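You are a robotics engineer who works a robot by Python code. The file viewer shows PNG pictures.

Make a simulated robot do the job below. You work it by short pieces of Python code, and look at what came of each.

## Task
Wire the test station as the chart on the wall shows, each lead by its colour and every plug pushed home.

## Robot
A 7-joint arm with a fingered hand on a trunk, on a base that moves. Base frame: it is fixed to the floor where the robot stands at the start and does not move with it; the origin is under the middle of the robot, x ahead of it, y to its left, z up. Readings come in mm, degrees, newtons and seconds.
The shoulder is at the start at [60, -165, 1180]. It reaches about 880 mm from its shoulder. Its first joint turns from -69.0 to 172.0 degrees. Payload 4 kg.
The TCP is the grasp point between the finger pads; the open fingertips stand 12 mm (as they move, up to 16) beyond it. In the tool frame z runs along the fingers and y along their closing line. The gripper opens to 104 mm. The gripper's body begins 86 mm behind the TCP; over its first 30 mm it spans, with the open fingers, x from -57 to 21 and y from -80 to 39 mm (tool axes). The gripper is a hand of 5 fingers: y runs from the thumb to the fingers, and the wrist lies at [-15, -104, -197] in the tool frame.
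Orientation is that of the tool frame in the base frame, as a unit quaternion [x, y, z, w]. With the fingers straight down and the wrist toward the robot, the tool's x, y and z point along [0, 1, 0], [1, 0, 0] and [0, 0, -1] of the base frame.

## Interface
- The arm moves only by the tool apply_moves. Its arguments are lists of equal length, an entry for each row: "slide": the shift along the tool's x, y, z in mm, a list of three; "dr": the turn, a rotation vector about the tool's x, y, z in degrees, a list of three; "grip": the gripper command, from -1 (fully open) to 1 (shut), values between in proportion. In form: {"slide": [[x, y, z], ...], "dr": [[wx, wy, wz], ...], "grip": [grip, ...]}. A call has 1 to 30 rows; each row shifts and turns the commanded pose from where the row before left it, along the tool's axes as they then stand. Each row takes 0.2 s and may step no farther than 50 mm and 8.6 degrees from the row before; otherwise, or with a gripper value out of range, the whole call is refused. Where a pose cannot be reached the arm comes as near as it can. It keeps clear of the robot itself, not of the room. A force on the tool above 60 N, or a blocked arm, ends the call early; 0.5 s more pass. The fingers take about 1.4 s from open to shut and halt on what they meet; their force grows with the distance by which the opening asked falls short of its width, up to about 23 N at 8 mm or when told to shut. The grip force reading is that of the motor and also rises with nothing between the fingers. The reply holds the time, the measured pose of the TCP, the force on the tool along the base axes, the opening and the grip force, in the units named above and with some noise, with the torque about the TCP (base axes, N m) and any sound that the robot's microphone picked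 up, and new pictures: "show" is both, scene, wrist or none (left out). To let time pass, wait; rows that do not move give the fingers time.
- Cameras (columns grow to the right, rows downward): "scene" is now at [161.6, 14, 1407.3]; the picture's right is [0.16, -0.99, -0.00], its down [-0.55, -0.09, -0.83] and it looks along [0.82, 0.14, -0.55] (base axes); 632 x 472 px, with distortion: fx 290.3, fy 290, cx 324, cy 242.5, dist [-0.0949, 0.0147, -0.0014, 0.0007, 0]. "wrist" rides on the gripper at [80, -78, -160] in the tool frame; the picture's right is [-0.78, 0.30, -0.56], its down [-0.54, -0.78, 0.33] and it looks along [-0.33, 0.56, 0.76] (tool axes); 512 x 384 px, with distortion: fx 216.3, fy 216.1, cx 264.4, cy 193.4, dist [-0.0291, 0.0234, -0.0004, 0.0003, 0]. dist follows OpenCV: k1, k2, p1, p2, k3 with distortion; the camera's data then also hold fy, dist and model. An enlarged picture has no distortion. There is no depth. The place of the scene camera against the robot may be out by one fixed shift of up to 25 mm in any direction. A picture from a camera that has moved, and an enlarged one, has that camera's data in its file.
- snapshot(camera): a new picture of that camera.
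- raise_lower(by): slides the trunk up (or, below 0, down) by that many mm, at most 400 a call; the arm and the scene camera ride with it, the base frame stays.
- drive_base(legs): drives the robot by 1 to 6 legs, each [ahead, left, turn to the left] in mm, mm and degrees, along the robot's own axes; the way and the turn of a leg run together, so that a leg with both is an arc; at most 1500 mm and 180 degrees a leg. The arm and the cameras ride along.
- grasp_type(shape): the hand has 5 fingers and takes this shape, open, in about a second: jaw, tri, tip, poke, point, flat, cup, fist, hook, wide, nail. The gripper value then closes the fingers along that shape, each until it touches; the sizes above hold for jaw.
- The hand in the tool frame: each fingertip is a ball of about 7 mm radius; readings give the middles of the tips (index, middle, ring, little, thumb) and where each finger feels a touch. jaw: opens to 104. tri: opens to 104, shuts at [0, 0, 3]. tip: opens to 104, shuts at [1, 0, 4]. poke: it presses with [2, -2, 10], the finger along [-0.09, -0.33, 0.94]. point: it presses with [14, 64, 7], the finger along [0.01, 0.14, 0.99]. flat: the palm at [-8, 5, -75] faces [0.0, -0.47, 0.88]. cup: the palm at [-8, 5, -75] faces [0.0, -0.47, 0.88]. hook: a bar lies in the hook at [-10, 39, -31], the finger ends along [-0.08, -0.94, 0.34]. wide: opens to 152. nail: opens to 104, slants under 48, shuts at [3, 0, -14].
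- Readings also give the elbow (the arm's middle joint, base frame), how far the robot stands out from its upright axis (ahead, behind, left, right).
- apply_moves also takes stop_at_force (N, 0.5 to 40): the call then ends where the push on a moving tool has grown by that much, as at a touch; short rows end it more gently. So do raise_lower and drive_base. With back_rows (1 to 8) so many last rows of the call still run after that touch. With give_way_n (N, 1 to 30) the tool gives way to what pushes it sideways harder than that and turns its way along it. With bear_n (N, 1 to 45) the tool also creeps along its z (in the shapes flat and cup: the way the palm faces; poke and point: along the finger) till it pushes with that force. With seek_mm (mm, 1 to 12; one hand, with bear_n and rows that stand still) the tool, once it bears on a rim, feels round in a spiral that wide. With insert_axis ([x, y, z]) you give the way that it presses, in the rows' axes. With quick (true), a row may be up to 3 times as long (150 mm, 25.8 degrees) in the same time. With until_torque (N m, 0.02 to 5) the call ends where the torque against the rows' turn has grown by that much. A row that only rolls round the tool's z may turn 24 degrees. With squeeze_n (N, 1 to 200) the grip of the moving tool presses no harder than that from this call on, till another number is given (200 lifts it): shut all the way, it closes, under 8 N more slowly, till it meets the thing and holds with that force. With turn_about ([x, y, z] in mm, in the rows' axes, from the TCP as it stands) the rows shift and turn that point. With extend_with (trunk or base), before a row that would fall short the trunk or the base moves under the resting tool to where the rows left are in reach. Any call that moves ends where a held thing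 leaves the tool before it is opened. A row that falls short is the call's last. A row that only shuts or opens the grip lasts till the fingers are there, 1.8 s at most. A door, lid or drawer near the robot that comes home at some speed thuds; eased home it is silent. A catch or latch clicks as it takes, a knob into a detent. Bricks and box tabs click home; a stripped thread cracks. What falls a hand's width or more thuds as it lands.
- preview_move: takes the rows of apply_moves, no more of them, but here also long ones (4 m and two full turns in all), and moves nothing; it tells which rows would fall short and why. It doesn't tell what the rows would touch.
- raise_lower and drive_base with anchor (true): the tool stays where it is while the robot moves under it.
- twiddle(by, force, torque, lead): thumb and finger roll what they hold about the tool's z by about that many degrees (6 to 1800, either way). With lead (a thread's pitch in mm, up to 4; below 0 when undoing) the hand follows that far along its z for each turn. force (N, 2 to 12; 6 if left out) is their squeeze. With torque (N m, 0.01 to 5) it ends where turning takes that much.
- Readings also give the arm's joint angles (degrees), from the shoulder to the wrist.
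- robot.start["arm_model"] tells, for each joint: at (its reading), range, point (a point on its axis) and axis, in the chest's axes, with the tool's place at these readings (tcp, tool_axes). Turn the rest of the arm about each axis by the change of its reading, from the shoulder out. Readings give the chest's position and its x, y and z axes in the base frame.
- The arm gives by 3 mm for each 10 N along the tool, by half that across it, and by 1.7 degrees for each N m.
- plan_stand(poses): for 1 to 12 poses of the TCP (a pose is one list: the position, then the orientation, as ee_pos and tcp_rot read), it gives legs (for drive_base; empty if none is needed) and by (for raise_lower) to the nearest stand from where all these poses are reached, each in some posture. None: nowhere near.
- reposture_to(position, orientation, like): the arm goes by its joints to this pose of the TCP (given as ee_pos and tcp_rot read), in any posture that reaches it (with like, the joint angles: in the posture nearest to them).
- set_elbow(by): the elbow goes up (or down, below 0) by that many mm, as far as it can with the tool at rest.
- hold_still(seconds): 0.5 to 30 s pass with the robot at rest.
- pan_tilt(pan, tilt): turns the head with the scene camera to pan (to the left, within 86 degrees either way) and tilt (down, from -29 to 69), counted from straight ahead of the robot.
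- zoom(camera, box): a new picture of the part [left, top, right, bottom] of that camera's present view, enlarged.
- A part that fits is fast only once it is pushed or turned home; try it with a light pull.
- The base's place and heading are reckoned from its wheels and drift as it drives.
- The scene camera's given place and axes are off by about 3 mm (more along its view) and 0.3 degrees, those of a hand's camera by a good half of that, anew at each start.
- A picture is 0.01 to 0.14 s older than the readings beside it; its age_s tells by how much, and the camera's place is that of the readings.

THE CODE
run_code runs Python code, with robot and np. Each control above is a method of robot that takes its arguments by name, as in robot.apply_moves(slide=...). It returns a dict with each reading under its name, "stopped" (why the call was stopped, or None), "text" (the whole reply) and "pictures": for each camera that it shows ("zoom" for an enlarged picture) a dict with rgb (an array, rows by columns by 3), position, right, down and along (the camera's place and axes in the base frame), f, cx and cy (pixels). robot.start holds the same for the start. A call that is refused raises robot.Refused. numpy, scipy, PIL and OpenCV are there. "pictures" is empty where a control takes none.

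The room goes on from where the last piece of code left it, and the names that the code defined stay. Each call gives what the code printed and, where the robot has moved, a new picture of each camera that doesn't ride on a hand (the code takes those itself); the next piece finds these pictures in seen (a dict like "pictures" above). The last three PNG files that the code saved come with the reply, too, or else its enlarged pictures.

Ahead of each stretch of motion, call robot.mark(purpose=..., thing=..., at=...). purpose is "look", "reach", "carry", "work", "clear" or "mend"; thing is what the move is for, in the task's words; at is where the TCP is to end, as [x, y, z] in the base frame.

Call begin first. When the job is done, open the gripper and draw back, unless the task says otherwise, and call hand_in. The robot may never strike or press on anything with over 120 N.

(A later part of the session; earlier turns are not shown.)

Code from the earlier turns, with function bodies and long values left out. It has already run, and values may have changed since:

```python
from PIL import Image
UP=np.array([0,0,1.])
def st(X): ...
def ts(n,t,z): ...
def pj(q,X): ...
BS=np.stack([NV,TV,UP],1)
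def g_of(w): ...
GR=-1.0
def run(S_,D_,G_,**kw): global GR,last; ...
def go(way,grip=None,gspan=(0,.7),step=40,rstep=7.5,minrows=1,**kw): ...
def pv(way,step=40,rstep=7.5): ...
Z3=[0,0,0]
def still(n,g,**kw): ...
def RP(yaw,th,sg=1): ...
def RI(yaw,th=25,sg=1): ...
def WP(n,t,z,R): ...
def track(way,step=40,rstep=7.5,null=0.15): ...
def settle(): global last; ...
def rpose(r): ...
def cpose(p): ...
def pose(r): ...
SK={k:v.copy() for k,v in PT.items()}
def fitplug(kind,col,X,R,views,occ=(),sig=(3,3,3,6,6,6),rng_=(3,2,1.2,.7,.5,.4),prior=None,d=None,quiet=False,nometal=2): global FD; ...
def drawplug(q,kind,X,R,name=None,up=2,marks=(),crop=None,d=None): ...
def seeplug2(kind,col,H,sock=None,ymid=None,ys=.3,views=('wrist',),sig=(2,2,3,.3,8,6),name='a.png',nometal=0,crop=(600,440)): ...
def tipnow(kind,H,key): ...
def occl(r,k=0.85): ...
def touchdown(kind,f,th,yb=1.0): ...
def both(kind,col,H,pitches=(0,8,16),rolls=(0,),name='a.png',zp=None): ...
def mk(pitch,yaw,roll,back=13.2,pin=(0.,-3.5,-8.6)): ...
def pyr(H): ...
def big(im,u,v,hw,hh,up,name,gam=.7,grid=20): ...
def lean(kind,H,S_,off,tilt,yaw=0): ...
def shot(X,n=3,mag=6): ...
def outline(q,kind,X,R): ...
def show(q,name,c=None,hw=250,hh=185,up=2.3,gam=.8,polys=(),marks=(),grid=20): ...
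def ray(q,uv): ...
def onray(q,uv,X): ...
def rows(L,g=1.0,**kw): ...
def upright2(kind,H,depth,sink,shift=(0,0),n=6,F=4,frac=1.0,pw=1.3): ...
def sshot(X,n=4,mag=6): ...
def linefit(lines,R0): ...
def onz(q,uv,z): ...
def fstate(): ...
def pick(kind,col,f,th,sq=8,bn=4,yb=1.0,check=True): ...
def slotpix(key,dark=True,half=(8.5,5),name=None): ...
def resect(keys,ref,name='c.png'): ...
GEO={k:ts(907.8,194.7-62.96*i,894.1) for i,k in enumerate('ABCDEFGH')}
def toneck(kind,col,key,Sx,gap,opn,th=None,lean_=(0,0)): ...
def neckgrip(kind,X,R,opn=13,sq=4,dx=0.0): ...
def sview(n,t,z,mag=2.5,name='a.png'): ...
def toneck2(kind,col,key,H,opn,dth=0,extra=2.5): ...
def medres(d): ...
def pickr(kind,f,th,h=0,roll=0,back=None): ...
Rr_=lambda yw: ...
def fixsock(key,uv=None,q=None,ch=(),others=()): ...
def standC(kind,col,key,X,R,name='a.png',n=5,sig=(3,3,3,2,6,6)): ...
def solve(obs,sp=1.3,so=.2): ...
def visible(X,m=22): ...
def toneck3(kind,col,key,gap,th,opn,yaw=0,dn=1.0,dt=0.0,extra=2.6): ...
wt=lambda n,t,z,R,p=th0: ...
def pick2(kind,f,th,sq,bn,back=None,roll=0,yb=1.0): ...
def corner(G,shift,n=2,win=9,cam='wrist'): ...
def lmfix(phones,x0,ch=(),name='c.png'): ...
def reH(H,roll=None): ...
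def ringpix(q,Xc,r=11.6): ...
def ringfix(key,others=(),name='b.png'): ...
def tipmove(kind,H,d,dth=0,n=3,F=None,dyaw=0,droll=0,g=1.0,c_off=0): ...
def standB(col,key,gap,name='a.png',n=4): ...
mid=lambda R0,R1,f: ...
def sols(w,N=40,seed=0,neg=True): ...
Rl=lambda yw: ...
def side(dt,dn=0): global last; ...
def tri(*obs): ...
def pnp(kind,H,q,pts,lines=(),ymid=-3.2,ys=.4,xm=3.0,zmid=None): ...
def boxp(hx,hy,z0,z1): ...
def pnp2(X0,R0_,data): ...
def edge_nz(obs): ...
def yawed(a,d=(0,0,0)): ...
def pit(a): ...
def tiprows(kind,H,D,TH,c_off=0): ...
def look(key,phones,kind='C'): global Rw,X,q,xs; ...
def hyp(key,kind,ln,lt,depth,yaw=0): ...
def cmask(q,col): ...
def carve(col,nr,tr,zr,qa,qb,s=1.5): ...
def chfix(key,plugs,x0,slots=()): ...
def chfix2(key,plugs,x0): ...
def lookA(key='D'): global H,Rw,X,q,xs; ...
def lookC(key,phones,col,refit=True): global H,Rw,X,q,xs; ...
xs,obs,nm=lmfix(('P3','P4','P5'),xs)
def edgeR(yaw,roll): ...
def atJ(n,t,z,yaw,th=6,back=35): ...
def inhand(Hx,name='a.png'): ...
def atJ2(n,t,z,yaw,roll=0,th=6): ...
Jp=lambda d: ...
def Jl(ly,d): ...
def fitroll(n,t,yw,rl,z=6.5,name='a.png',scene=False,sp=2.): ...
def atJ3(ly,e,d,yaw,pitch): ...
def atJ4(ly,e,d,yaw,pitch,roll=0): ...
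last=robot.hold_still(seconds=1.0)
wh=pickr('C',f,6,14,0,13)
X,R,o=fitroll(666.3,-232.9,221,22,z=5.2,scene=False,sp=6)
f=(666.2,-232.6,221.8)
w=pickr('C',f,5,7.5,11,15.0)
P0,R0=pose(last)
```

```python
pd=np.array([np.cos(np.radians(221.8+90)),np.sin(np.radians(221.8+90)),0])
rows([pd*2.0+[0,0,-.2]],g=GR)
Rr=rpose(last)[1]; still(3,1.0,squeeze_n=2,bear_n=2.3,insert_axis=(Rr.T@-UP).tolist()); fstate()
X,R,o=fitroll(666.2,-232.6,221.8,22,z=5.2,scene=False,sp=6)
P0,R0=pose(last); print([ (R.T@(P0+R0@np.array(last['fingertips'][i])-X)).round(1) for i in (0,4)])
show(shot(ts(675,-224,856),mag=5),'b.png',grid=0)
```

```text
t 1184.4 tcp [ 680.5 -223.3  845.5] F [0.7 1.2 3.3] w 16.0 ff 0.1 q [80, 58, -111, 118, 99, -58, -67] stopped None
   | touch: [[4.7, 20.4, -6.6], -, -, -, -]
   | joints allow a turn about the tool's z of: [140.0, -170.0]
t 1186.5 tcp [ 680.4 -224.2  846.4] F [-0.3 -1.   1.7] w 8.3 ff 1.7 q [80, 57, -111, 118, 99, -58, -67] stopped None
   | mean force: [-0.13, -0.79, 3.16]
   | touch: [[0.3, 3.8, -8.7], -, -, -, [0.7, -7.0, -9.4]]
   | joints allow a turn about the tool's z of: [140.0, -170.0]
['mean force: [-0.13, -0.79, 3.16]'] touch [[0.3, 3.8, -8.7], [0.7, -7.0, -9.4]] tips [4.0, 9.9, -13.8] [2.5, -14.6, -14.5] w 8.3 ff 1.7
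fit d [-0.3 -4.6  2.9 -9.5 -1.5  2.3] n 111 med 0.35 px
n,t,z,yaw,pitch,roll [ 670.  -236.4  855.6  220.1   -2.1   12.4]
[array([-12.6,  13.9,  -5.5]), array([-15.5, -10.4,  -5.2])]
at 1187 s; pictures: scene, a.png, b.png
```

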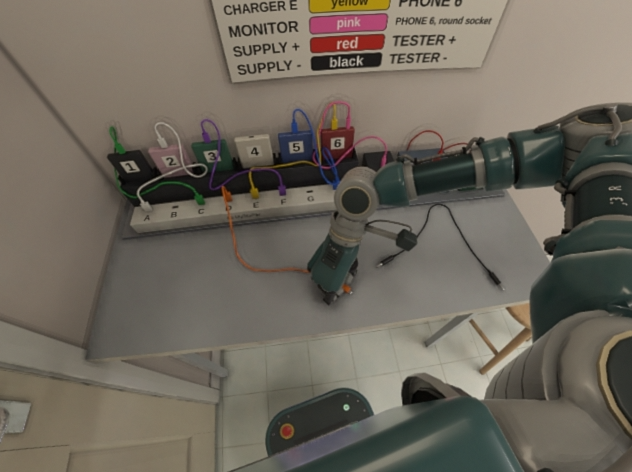

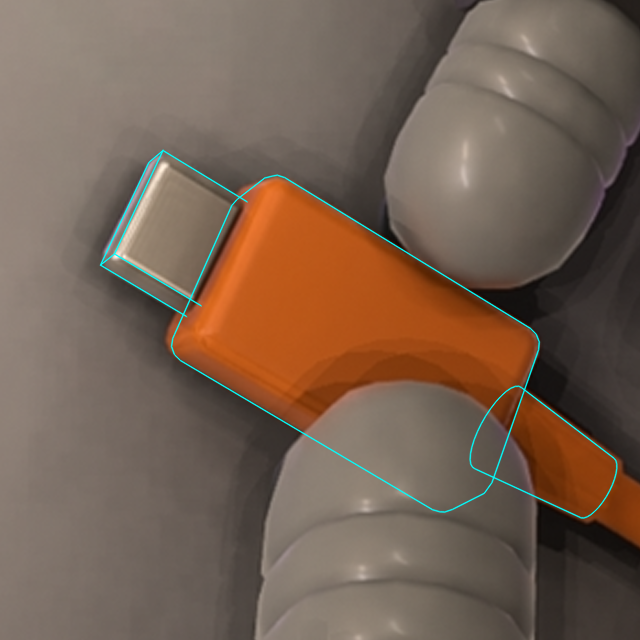

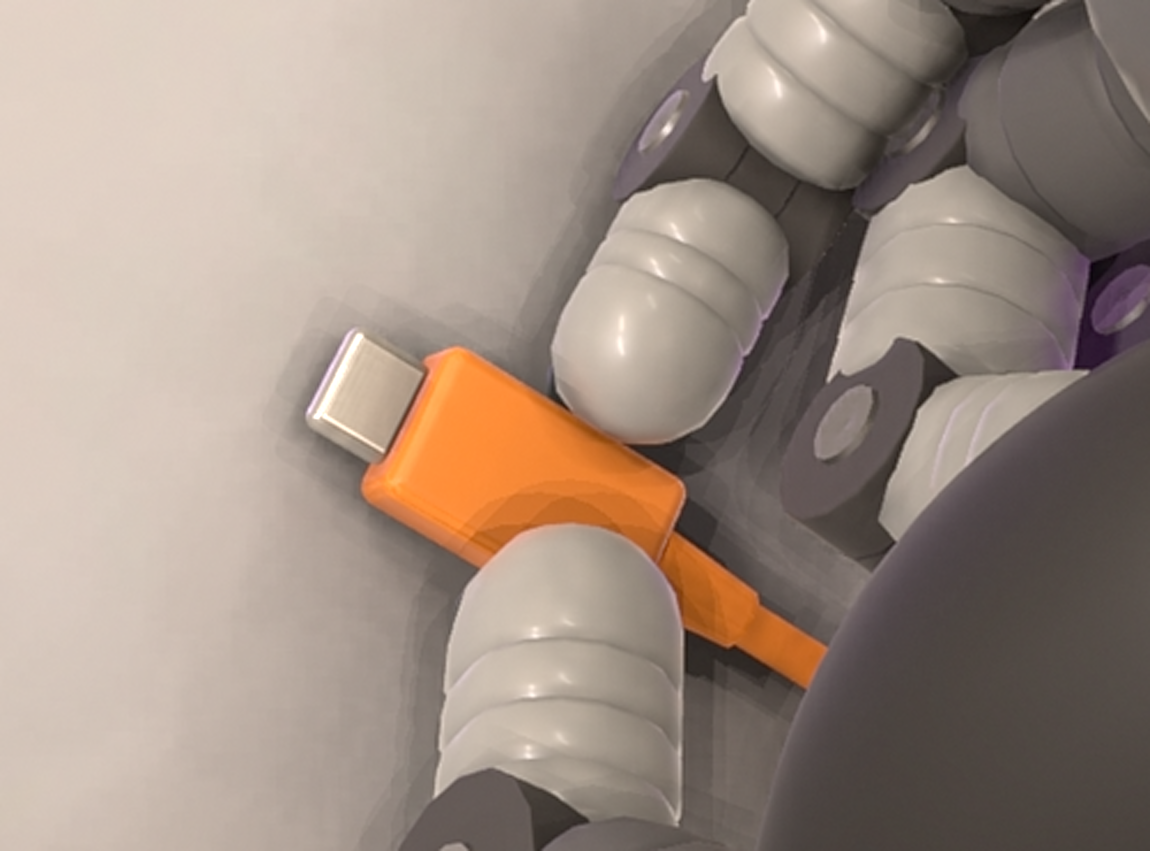

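```python
Rr=rpose(last)[1]; ax=(Rr.T@ts(np.cos(np.radians(221.8)),np.sin(np.radians(221.8)),0))
run([Z3]*7,[ax*-3.0]*4+[Z3]*3,[1.0]*7,squeeze_n=2,bear_n=6,insert_axis=(Rr.T@-UP).tolist(),turn_about=[3.5,9.9,-13.8]); fstate()
X,R,o=fitroll(670,-236.4,220,5,z=3.8,scene=False,sp=6)
P0,R0=pose(last); print([ (R.T@(P0+R0@np.array(last['fingertips'][i])-X)).round(1) for i in (0,4)],[st(P0+R0@np.array(last['fingertips'][i])) for i in (0,4)])
show(shot(ts(677,-227,856),mag=5),'b.png',grid=0)
```

```text
t 1188.3 tcp [ 678.8 -220.6  842.1] F [ 0.3 -0.9  3.3] w 8.6 ff 2.7 q [75, 60, -107, 111, 114, -59, -83] stopped None
   | mean force: [0.97, -0.97, 3.51]
   | touch: [[2.5, 4.5, -12.6], -, -, -, [2.0, -7.4, -13.3]]
   | joints allow a turn about the tool's z of: [200.0, -160.0]
['mean force: [0.97, -0.97, 3.51]'] touch [[2.5, 4.5, -12.6], [2.0, -7.4, -13.3]] tips [4.0, 9.9, -13.8] [2.5, -14.6, -14.5] w 8.6 ff 2.7
fit d [-0.2  1.2 -0.3  2.   0.3 -1.5] n 100 med 0.52 px
n,t,z,yaw,pitch,roll [ 669.4 -235.4  855.3  221.5    0.4    7. ]
[array([-13.8,  14.2,  -2.9]), array([-16. , -10.1,  -0.1])] [array([ 670.2, -215.4,  856.3]), array([ 688. , -232.3,  856.5])]
at 1188 s; pictures: scene, a.png, b.png
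```

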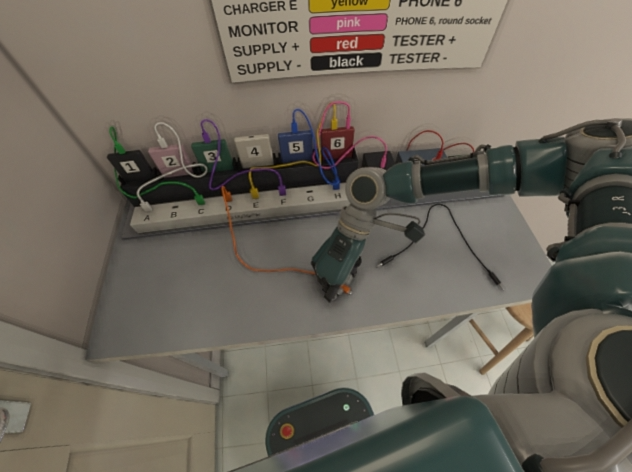

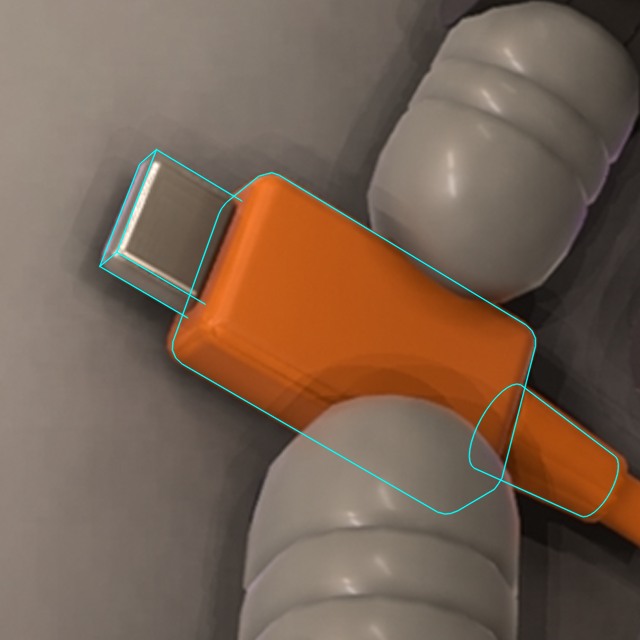

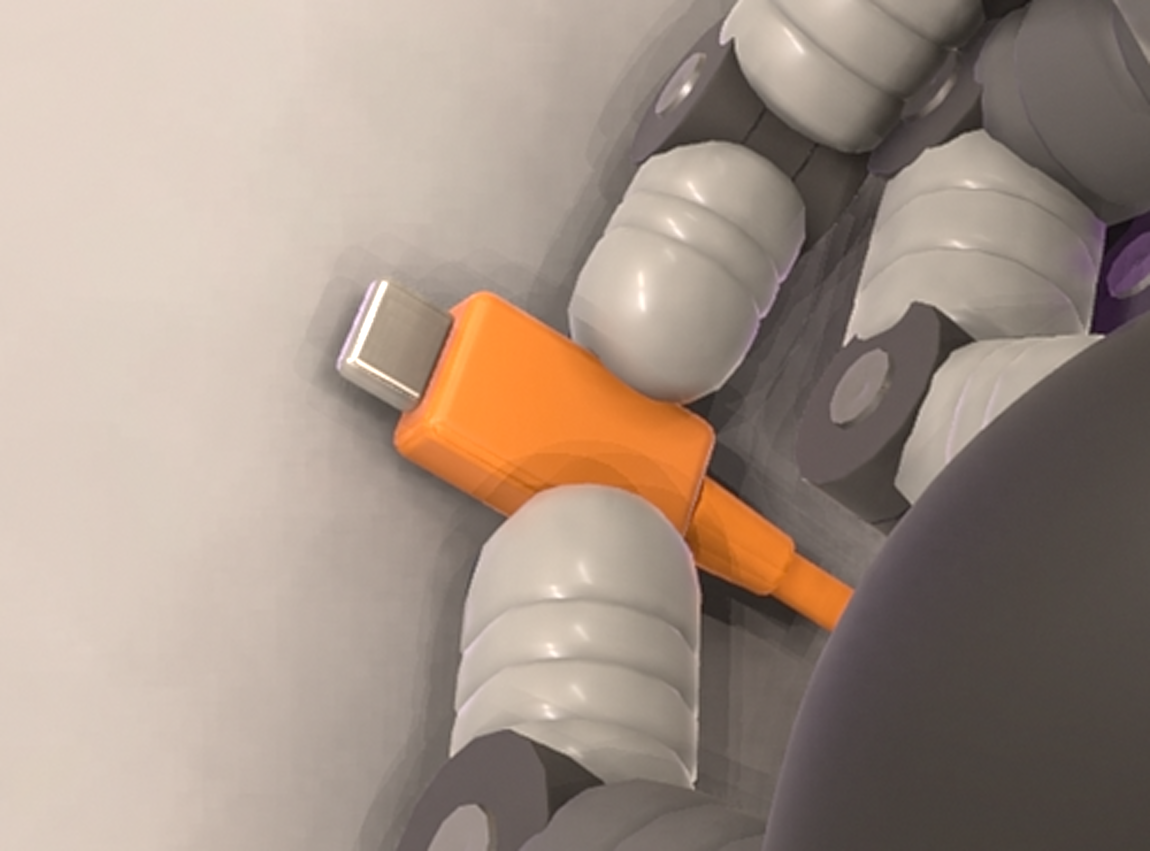

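```python
Rr=rpose(last)[1]; still(3,1.0,squeeze_n=6.5,bear_n=2.5,insert_axis=(Rr.T@-UP).tolist()); fstate()
robot.mark(purpose='carry',thing='orange lead, small plug to PHONE 4',at=(SK['P4']+UP*30).tolist())
rows([(0,0,5),(0,0,8),(0,0,9)]); settle(); fstate()
H=mk(5,0,0,back=14.5,pin=(2.5,-2.5,-11.5))
H=seeplug2('C','orange',H,ymid=-2.8,ys=.4); print(H[0],pyr(H))
```

```text
t 1189.3 tcp [ 678.1 -220.7  841.9] F [0.5 0.4 1.6] w 9.0 ff 6.5 q [75, 60, -107, 111, 113, -59, -83] stopped None
   | mean force: [0.81, -0.19, 2.63]
   | touch: [[1.1, 4.4, -11.3], -, -, -, [0.8, -8.1, -11.9]]
   | joints allow a turn about the tool's z of: [200.0, -160.0]
['mean force: [0.81, -0.19, 2.63]'] touch [[1.1, 4.4, -11.3], [0.8, -8.1, -11.9]] tips [4.0, 9.9, -13.8] [2.7, -12.4, -15.0] w 9.0 ff 6.5
t 1190.2 tcp [ 677.4 -221.8  863.6] F [ 0.6  0.6 -0.8] w 8.7 ff 6.8 q [77, 61, -106, 114, 114, -61, -81] stopped None
   | touch: [[1.2, 5.2, -10.4], -, -, -, [1.1, -7.9, -12.4]]
   | joints allow a turn about the tool's z of: [190.0, -150.0]
['mean force: [-0.05, -0.38, 0.36]'] touch [[0.4, 4.2, -10.5], [1.5, -7.7, -11.8]] tips [4.0, 9.9, -13.8] [2.7, -12.4, -15.0] w 8.7 ff 6.5
fit d [-0.5 -0.3  2.2  0.1  1.1  0.1] n 104 med 0.73 px
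in tool [16.2 -2.8 -8.1] at pinch [ 0.9 -2.8 -9.1] axis [57.2  0.1  3.8] tip in tool [22.6 -2.8 -7.7] | tip [ 663.3 -238.9  872.8] axis n,t deg [-42. -39.] 
[16.2 -2.8 -8.1] [3.9 0.1 0. ]
at 1191 s; pictures: scene, a.png
```

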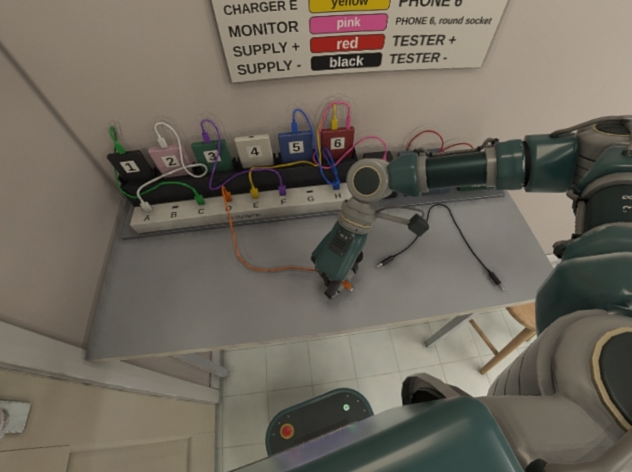

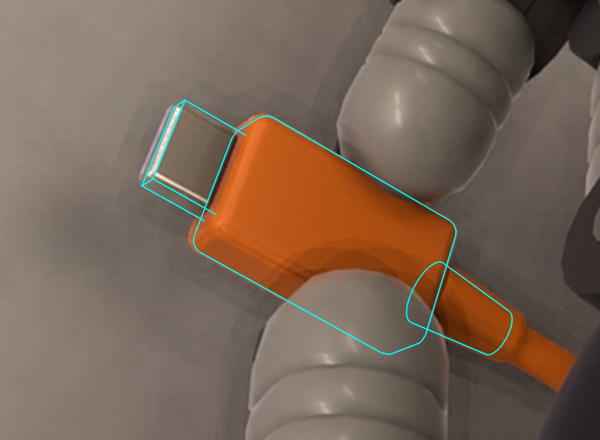

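```python
SK['P4']=GEO['P4']+xs; print(st(SK['P4']),st(xs))
wa=WP(700,-205,930,RP(208,-12))
wb=WP(775,-165,1020,RI(0,52))
wc=lean('C',H,SK['P4'],(-45,-22,40),30)
way=[wa,wb,wc]
for w in way: print(st(w[0]),'cam',st(w[0]+w[1]@[80,-78,-160]),'wrist',st(w[0]+w[1]@[-15,-104,-197]),'z',(BS.T@w[1])[:,2])
track(way+[lean('C',H,SK['P4'],(0,0,6),25)],step=35); pv(way+[lean('C',H,SK['P4'],(0,0,6),25)])
```

```text
[ 973.4  -73.8 1015.6] [-0.7 -0.9  0.6]
[ 703.7 -200.5  916.3] cam [ 641.9 -321.8 1056.2] wrist [ 729.3 -304.7 1112.1] z [ 0.2  0.1 -1. ]
[ 785.8 -162.8 1010.1] cam [ 624.3 -240.8 1086.9] wrist [ 676.4 -266.8 1174.5] z [ 0.6 -0.  -0.8]
[ 947.4  -93.  1070.1] cam [ 770.1 -171.2 1092.9] wrist [ 792.3 -197.1 1192.4] z [ 0.8  0.  -0.6]
0 [ 677. -222.  863.] [  72.   61. -100.  113.  112.  -63.  -81.] e0 0 wr [ 774. -279. 1057.] el [ 644. -548. 1173.]
3 [ 699. -204.  909.] [ 66.  71. -87. 125. 102. -51. -69.] e0 0 wr [ 736. -303. 1106.] el [ 599. -584. 1178.]
6 [ 740. -182.  968.] [ 65.  74. -80. 136.  75. -43. -39.] e0 0 wr [ 694. -295. 1155.] el [ 583. -595. 1187.]
9 [ 800. -156. 1019.] [ 63.  68. -73. 138.  45. -49. -12.] e0 0 wr [ 685. -261. 1180.] el [ 612. -573. 1170.]
12 [ 897. -116. 1061.] [ 68.  56. -70. 123.  43. -49. -19.] e0 0 wr [ 754. -220. 1198.] el [ 663. -525. 1158.]
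15 [ 980.  -77. 1050.] [ 65.  45. -70. 107.  32. -42. -24.] e0 0 wr [ 817. -182. 1162.] el [ 691. -475. 1130.]
16 [ 991.  -71. 1038.] [ 63.  43. -70. 104.  29. -40. -25.] e0 0 wr [ 826. -176. 1146.] el [ 693. -466. 1119.]
15 rows: every row is in reach
fingertips at the last pose, as now bent (base frame): [[958.0, 214.0, 1042.0], [930.0, 192.0, 1074.0], [933.0, 191.0, 1092.0], [934.0, 191.0, 1105.0], [964.0, 191.0, 1044.0]]
at 1191 s; pictures: scene
```

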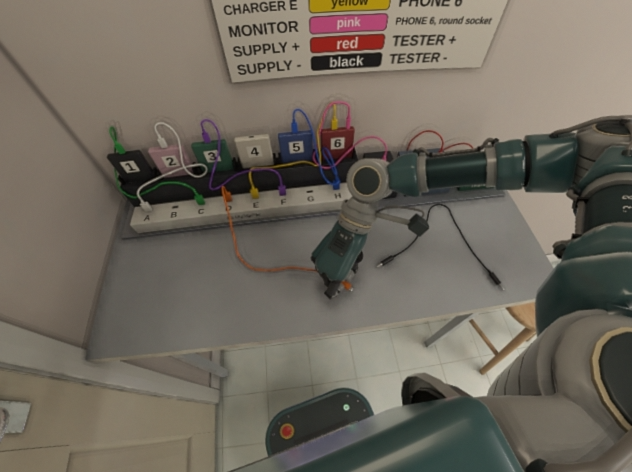

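```python
wa=WP(712,-205,930,RP(208,-12)); wb=WP(800,-165,1020,RI(0,52)); wc=lean('C',H,SK['P4'],(-50,-20,38),30)
go([wa,wb,wc],step=30,rstep=6.5); settle(); fstate()
show(sshot(ts(920,-50,990),mag=2.5),'b.png',grid=0)
P0,R0=pose(last); q=shot(P0+R0@np.array([20,10,10.]),mag=1.6); show(q,'c.png',grid=0,marks=[SK['P4']])
H=seeplug2('C','orange',H,SK['P4'],ymid=-2.8,ys=.3); print(H[0],pyr(H))
```

```text
t 1194.4 tcp [ 943.8  -92.5 1070.7] F [-0.7 -0.8  0.2] w 8.7 ff 6.6 q [85, 52, -91, 116, 34, -41, -8] stopped None
   | touch: [[1.3, 4.7, -10.3], -, -, -, [0.5, -7.9, -11.3]]
   | joints allow a turn about the tool's z of: [210.0, -220.0]
   rows 15 err [ 1.6 -1.3  2.5] [-0.1 -0.  -0.3]
['mean force: [-0.14, -0.19, -0.3]'] touch [[1.5, 5.5, -9.5], [0.9, -7.1, -11.7]] tips [4.0, 9.9, -13.8] [2.7, -12.4, -15.0] w 8.7 ff 6.2
fit d [-0.1 -0.2  0.9  0.  -0.8 -0.9] n 99 med 0.45 px
in tool [16.1 -3.  -7.2] at pinch [ 1.2 -2.8 -8.4] axis [57.1 -0.8  4.6] tip in tool [22.5 -3.1 -6.7] | tip [ 925.7  -95.4 1055.6] axis n,t deg [-28.   -0.8] ('tip-socket', array([-47.7, -21.6,  40. ]))
[16.1 -3.  -7.2] [ 4.6 -0.8  0.1]
at 1195 s; pictures: scene, b.png, c.png, a.png
```

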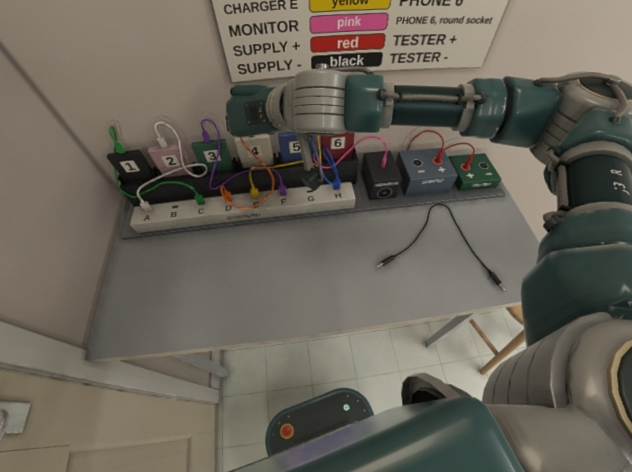

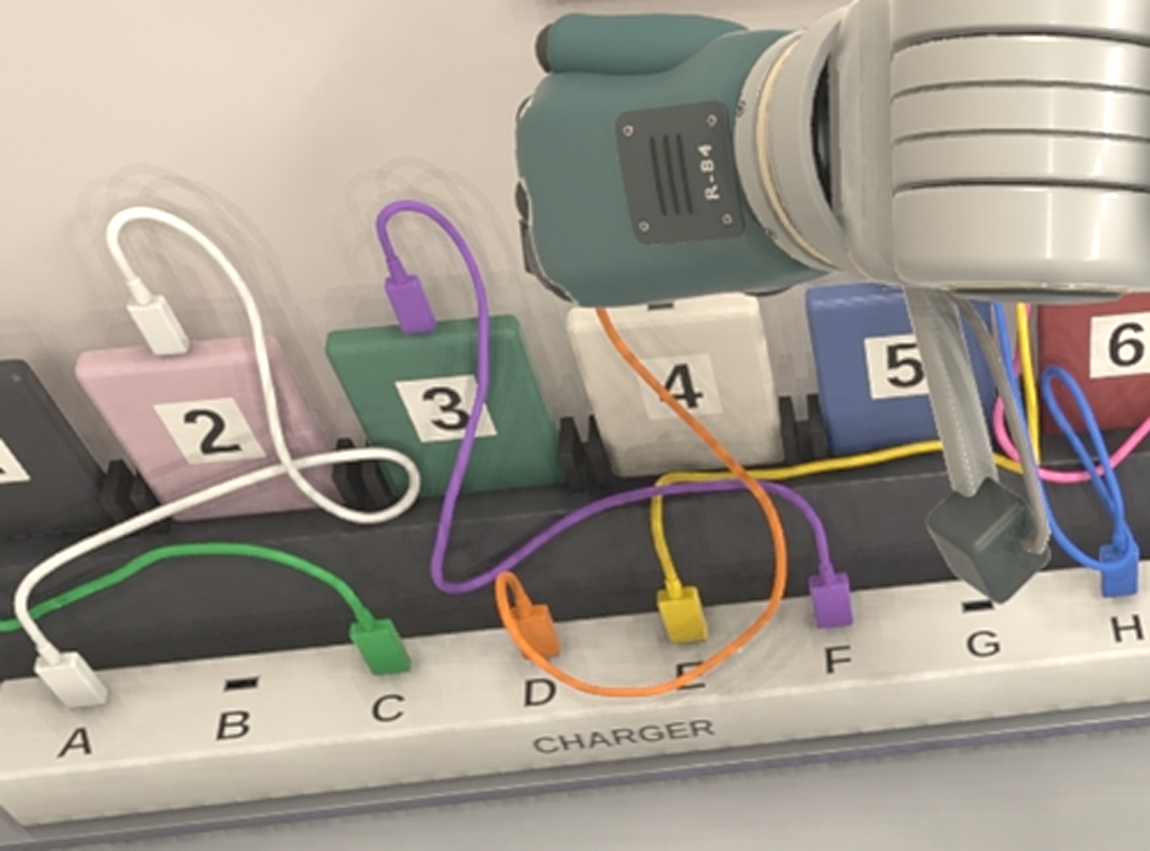

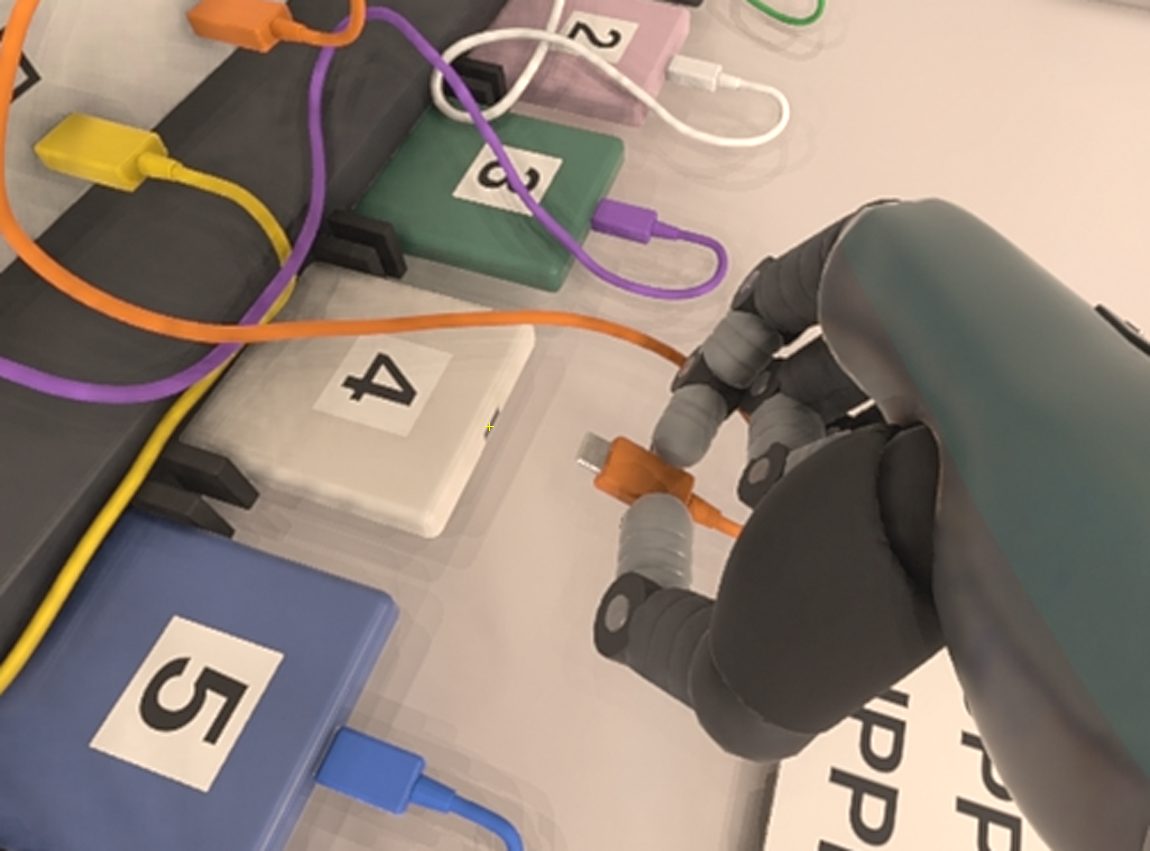

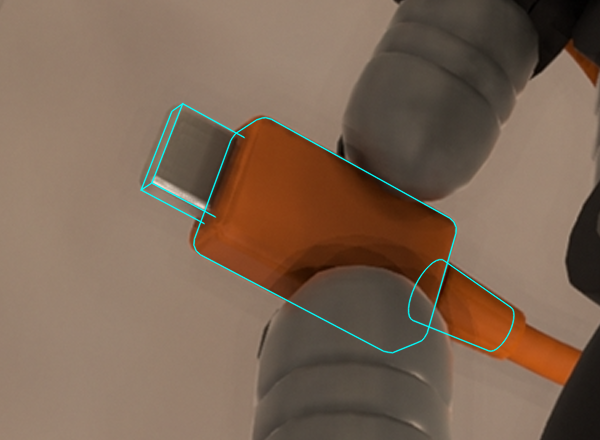

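```python
w1=lean('C',H,SK['P4'],(-14,2,20),27); w=lean('C',H,SK['P4'],(-1.0,0,6),25)
go([w1,w],step=16); settle(); fstate()
xs,obs,nm=lmfix(['P3','P4','P5'],xs); xs,obs,nm=lmfix(['P3','P4','P5'],xs); SK['P4']=GEO['P4']+xs
H=seeplug2('C','orange',H,SK['P4'],ymid=-2.8,ys=.2,nometal=99,name='c.png'); print(H[0],pyr(H)); tipnow('C',H,'P4')
P0,R0=pose(last); X=P0+R0@H[0]; Rw=R0@H[1]; q=shot(SK['P4']+UP*6,n=3)
drawplug(q,'C',X,Rw,'b.png',up=3.4,crop=(1140,880),marks=[SK['P4']])
q=shot(SK['P4']+UP*6,mag=2.2,n=1); show(q,'a.png',grid=0,marks=[SK['P4']])
```

```text
t 1196.6 tcp [ 990.2  -70.5 1036.7] F [-1.2  0.7 -1. ] w 8.6 ff 6.5 q [78, 46, -89, 105, 24, -35, -6] stopped None
   | touch: [[0.8, 5.5, -10.2], -, -, -, [1.2, -7.9, -11.1]]
   | joints allow a turn about the tool's z of: [170.0, -220.0]
   rows 5 err [ 0.8  0.5 -1.2] [-0.1 -0.1  0.3]
['mean force: [0.07, 0.1, -0.3]'] touch [[1.6, 4.1, -10.3], [1.9, -8.0, -10.5]] tips [4.0, 9.9, -13.8] [2.7, -12.4, -15.0] w 8.6 ff 6.3
shift [-1.  -0.1  0.4] {"('P3', 0)": 0.16, "('P3', 1)": 0.1, "('P3', 2)": 0.07, "('P3', 3)": 0.12, "('P4', 0)": 0.02, "('P4', 1)": 0.15, "('P4', 2)": 0.06, "('P4', 3)": 1.13, "('P5', 0)": 0.26, "('P5', 2)": 0.37, "('P5', 3)": 0.34}
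shift [-1.  -0.1  0.4] {"('P3', 0)": 0.16, "('P3', 1)": 0.04, "('P3', 2)": 0.05, "('P3', 3)": 0.08, "('P4', 0)": 0.03, "('P4', 1)": 0.22, "('P4', 2)": 0.08, "('P4', 3)": 1.04, "('P5', 0)": 0.28, "('P5', 2)": 0.4, "('P5', 3)": 0.35}
fit d [ 0.1  0.5  1.   0.  -3.5  2. ] n 67 med 0.37 px
in tool [16.1 -2.5 -6.2] at pinch [ 1.8 -2.8 -8.3] axis [56.7  1.2  8.1] tip in tool [22.4 -2.4 -5.3] | tip [ 974.6  -72.8 1019.7] axis n,t deg [-20.9   1.9] ('tip-socket', array([1.5, 0.3, 4.3]))
[16.1 -2.5 -6.2] [8.2 1.2 0.1]
tip-socket [1.5 0.3 4.3] axis [-20.9   1.9]
at 1197 s; pictures: scene, c.png, b.png, a.png
```

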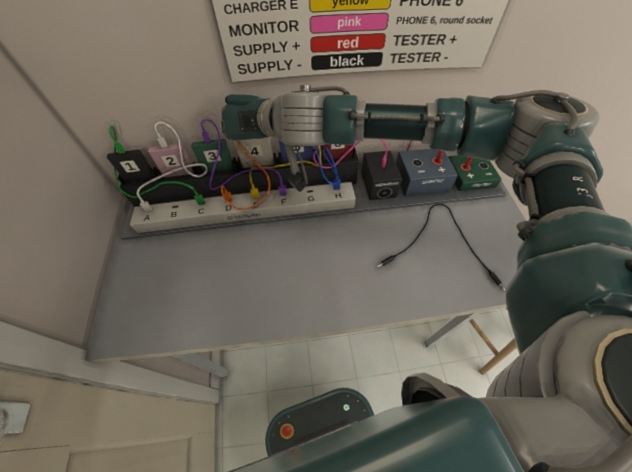

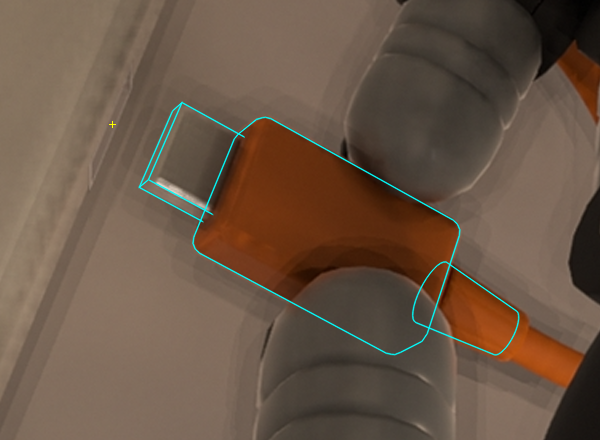

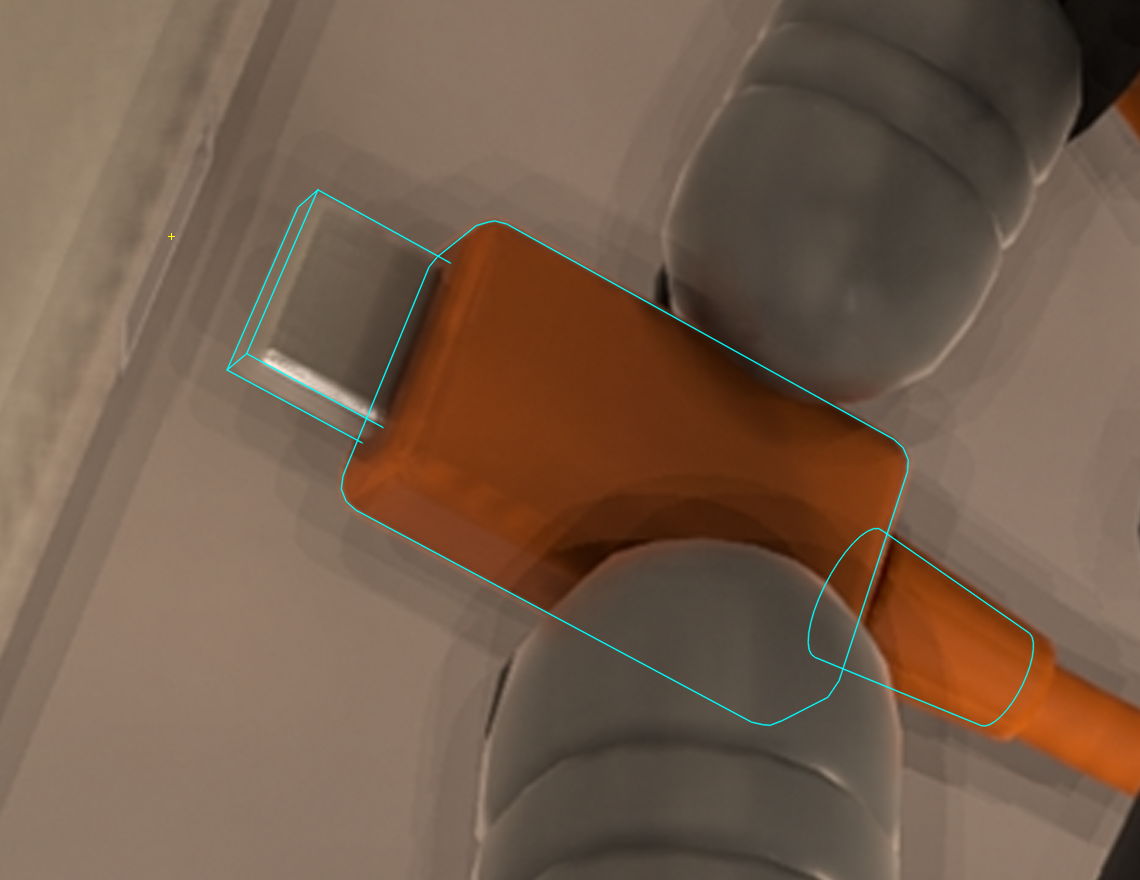

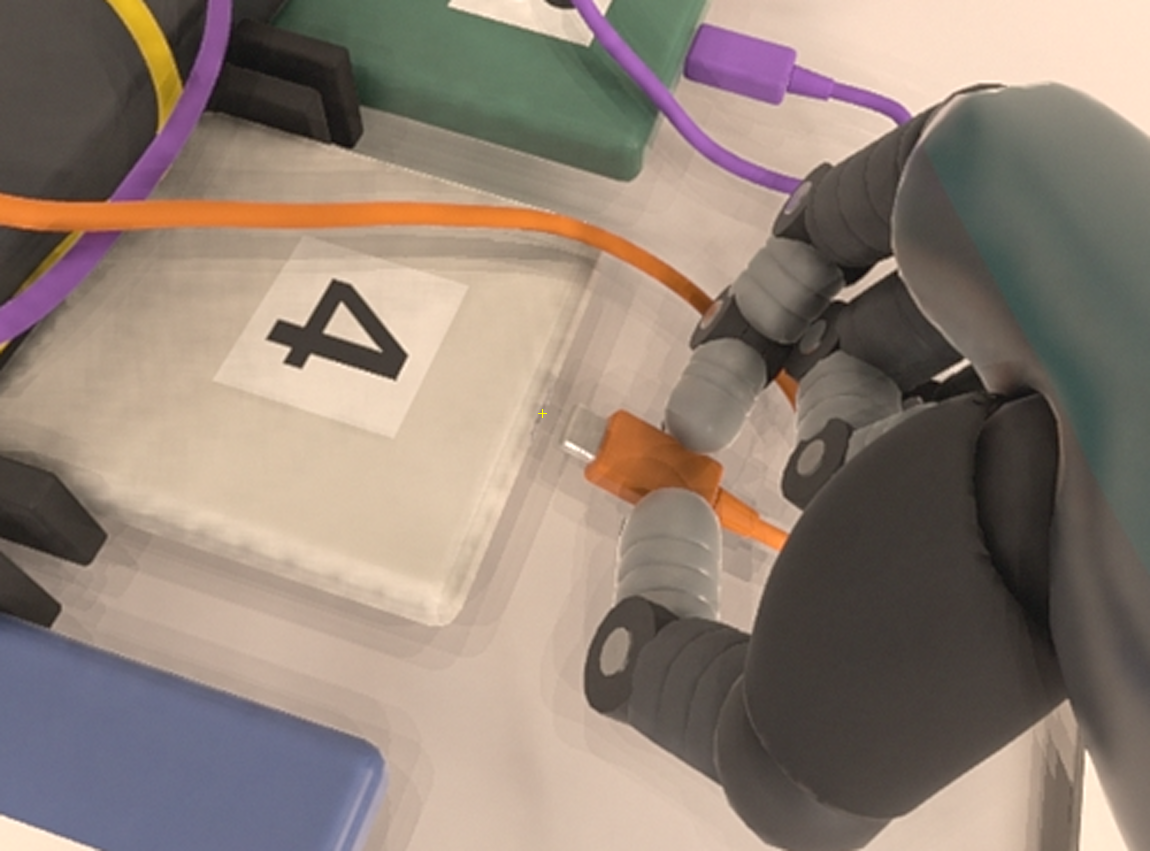

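```python
P0,R0=pose(last); q=shot(P0+R0@(H[0]-H[1][:,0]*3),n=8)
res=[]
for nm_,h in [('a',mk(4.6,0,0,back=14.5,pin=(1.6,-2.8,-8.4))),('b',H)]:
    for ym in (-2.3,-3.3):
        def pr(X,R):
            x=R0.T@(X-P0); a=R0.T@R[:,0]; p=x+a*(1.5-x[0])/a[0]; return np.array([(p[1]-ym)/.06])
        X,R=fitplug('C','orange',P0+R0@h[0],R0@h[1],[q],occl(last),sig=(2,2,3,.3,8,6),prior=pr,nometal=0,quiet=True)
        hh=(R0.T@(X-P0),R0.T@R); print(nm_,ym,hh[0],pyr(hh),st(X+R[:,0]*6.4-SK['P4'])); res.append(hh)
hh=res[1]; q2=dict(q); q2['rgb']=np.clip((q['rgb']/q['rgb'].max())**.7*255,0,255)
Image.fromarray(np.hstack([drawplug(q2,'C',P0+R0@h[0],R0@h[1],up=3.4,crop=(700,700),marks=[SK['P4']]) for h in (res[1],res[3])])).save('a.png')
show(q,'b.png',c=pj(q,SK['P4']+UP*8),hw=110,hh=85,up=5,grid=0)
```

```text
a -2.3 [15.6 -2.4 -6.2] [ 5.1 -0.4 -0. ] [1.5 0.2 4.8]
a -3.3 [16.6 -3.5 -8.4] [ 3.2 -0.9  0. ] [-1.1 -1.   5.1]
b -2.3 [15.6 -2.4 -6.1] [ 5.2 -0.4  0.1] [1.6 0.2 4.8]
b -3.3 [16.6 -3.5 -8.4] [ 3.2 -1.   0.1] [-1.1 -1.   5.1]
at 1197 s; pictures: a.png, b.png
```

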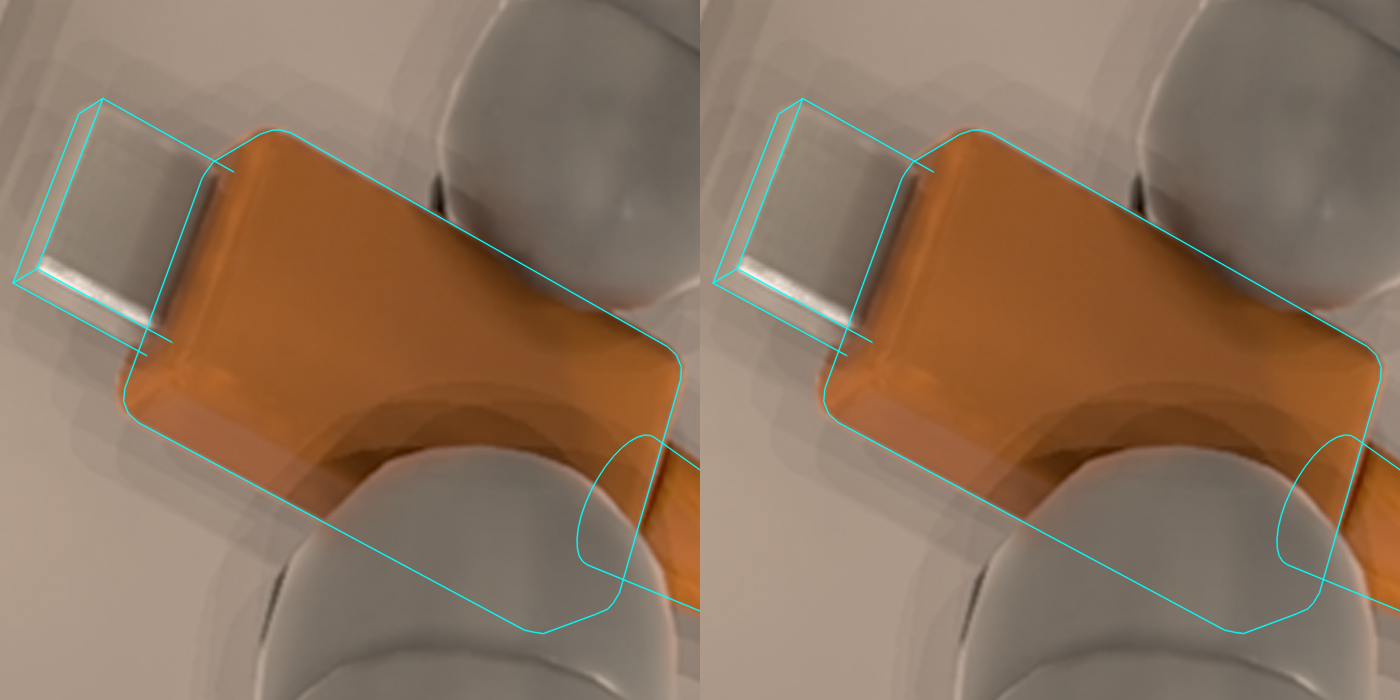

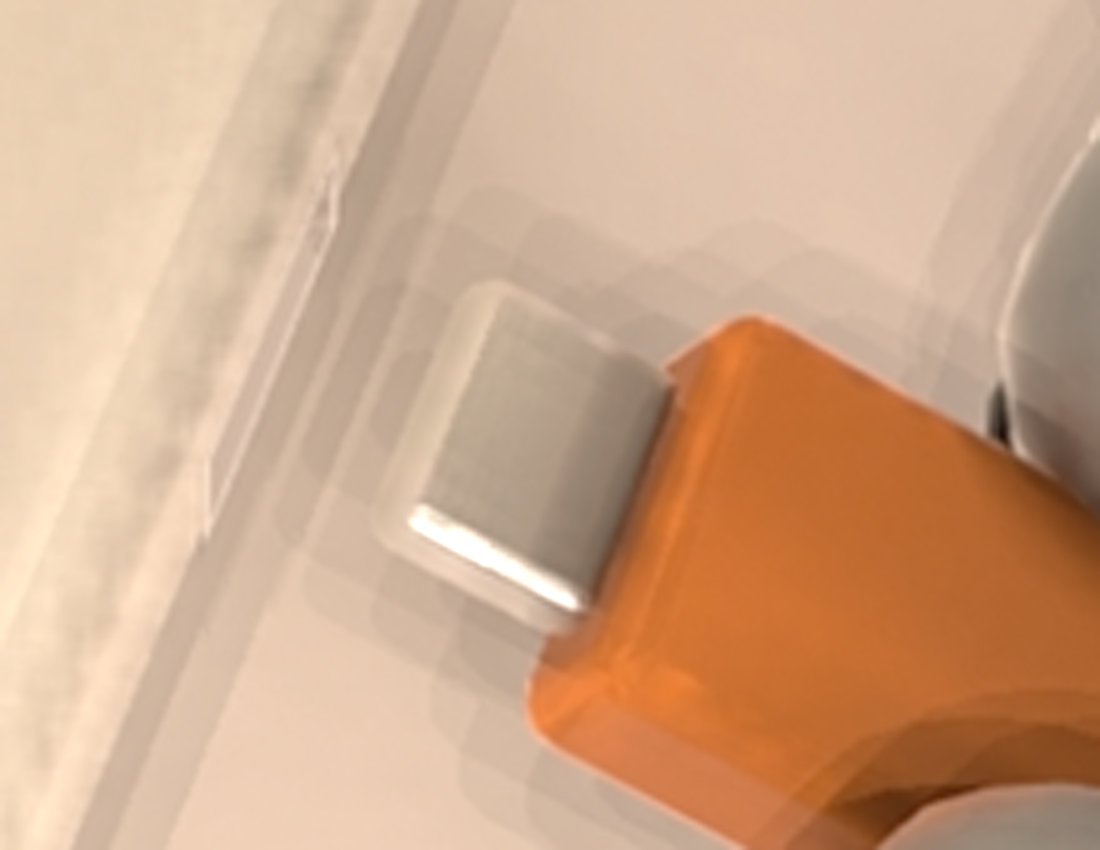

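```python
H=res[1]; tipnow('C',H,'P4')
robot.mark(purpose='work',thing='orange lead, small plug into PHONE 4',at=(pose(last)[0]-UP*6).tolist())
tipmove('C',H,[(.6,1.0,-1.6),(.6,1.0,-3.2),(.6,1.0,-4.4),(.6,1.0,-5.4),(.5,1.0,-6.2),(.3,1.0,-6.9)],F=2); settle(); fstate()
def look4(fit=True):
    global xs,H,q
    xs,obs,nm=lmfix(['P3','P4','P5'],xs); SK['P4']=GEO['P4']+xs
    P0,R0=pose(last); q=shot(SK['P4']+UP*8,n=6)
    if fit:
        def pr(X,R):
            x=R0.T@(X-P0); a=R0.T@R[:,0]; p=x+a*(1.5-x[0])/a[0]; return np.array([(p[1]+3.3)/.06])
        X,R=fitplug('C','orange',P0+R0@H[0],R0@H[1],[q],occl(last),sig=(2,2,3,.3,5,6),prior=pr,nometal=99,quiet=True); H=(R0.T@(X-P0),R0.T@R); print(H[0],pyr(H))
    tipnow('C',H,'P4')
    q2=dict(q); q2['rgb']=np.clip((q['rgb']/q['rgb'].max())**.7*255,0,255)
    drawplug(q2,'C',P0+R0@H[0],R0@H[1],'a.png',up=3.4,crop=(1100,850),marks=[SK['P4']])
    show(q,'b.png',c=pj(q,SK['P4']+UP*4),hw=110,hh=85,up=5,grid=0)
look4()
```

```text
tip-socket [-1.1 -1.   5.1] axis [-25.4  -0.3]
t 1198.9 tcp [ 990.6  -70.6 1030.7] F [-0.6 -0.1 -1.4] w 8.6 ff 6.2 q [78, 46, -89, 105, 23, -34, -6] stopped stopped in row 6: the force on the tool changed by as much as was asked; the commanded pose now lies on the row's line, as far along as the tool got
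   | touch: [[0.9, 4.8, -9.9], -, -, -, [0.7, -7.6, -11.3]]
   | joints allow a turn about the tool's z of: [160.0, -220.0]
   | stopped in row 6: the force on the tool changed by as much as was asked; the commanded pose now lies on the row's line, as far along as the tool got
['mean force: [-0.74, -0.19, -0.1]'] touch [[2.3, 5.4, -9.5], [1.3, -8.3, -10.5]] tips [4.0, 9.9, -13.8] [2.7, -12.4, -15.0] w 7.6 ff 6.4
shift [-1.4 -0.9 -0.2] {"('P3', 0)": 0.25, "('P3', 1)": 0.16, "('P3', 2)": 0.07, "('P3', 3)": 0.17, "('P4', 0)": 0.07, "('P4', 1)": 0.09, "('P4', 2)": 0.11, "('P4', 3)": 3.52, "('P5', 0)": 0.25, "('P5', 2)": 0.45, "('P5', 3)": 0.37}
[16.7 -3.  -7.6] [3.7 1.3 0.1]
tip-socket [ 0.7  0.8 -0.3] axis [-25.1   1.9]
at 1199 s; pictures: scene, c.png, a.png, b.png
```

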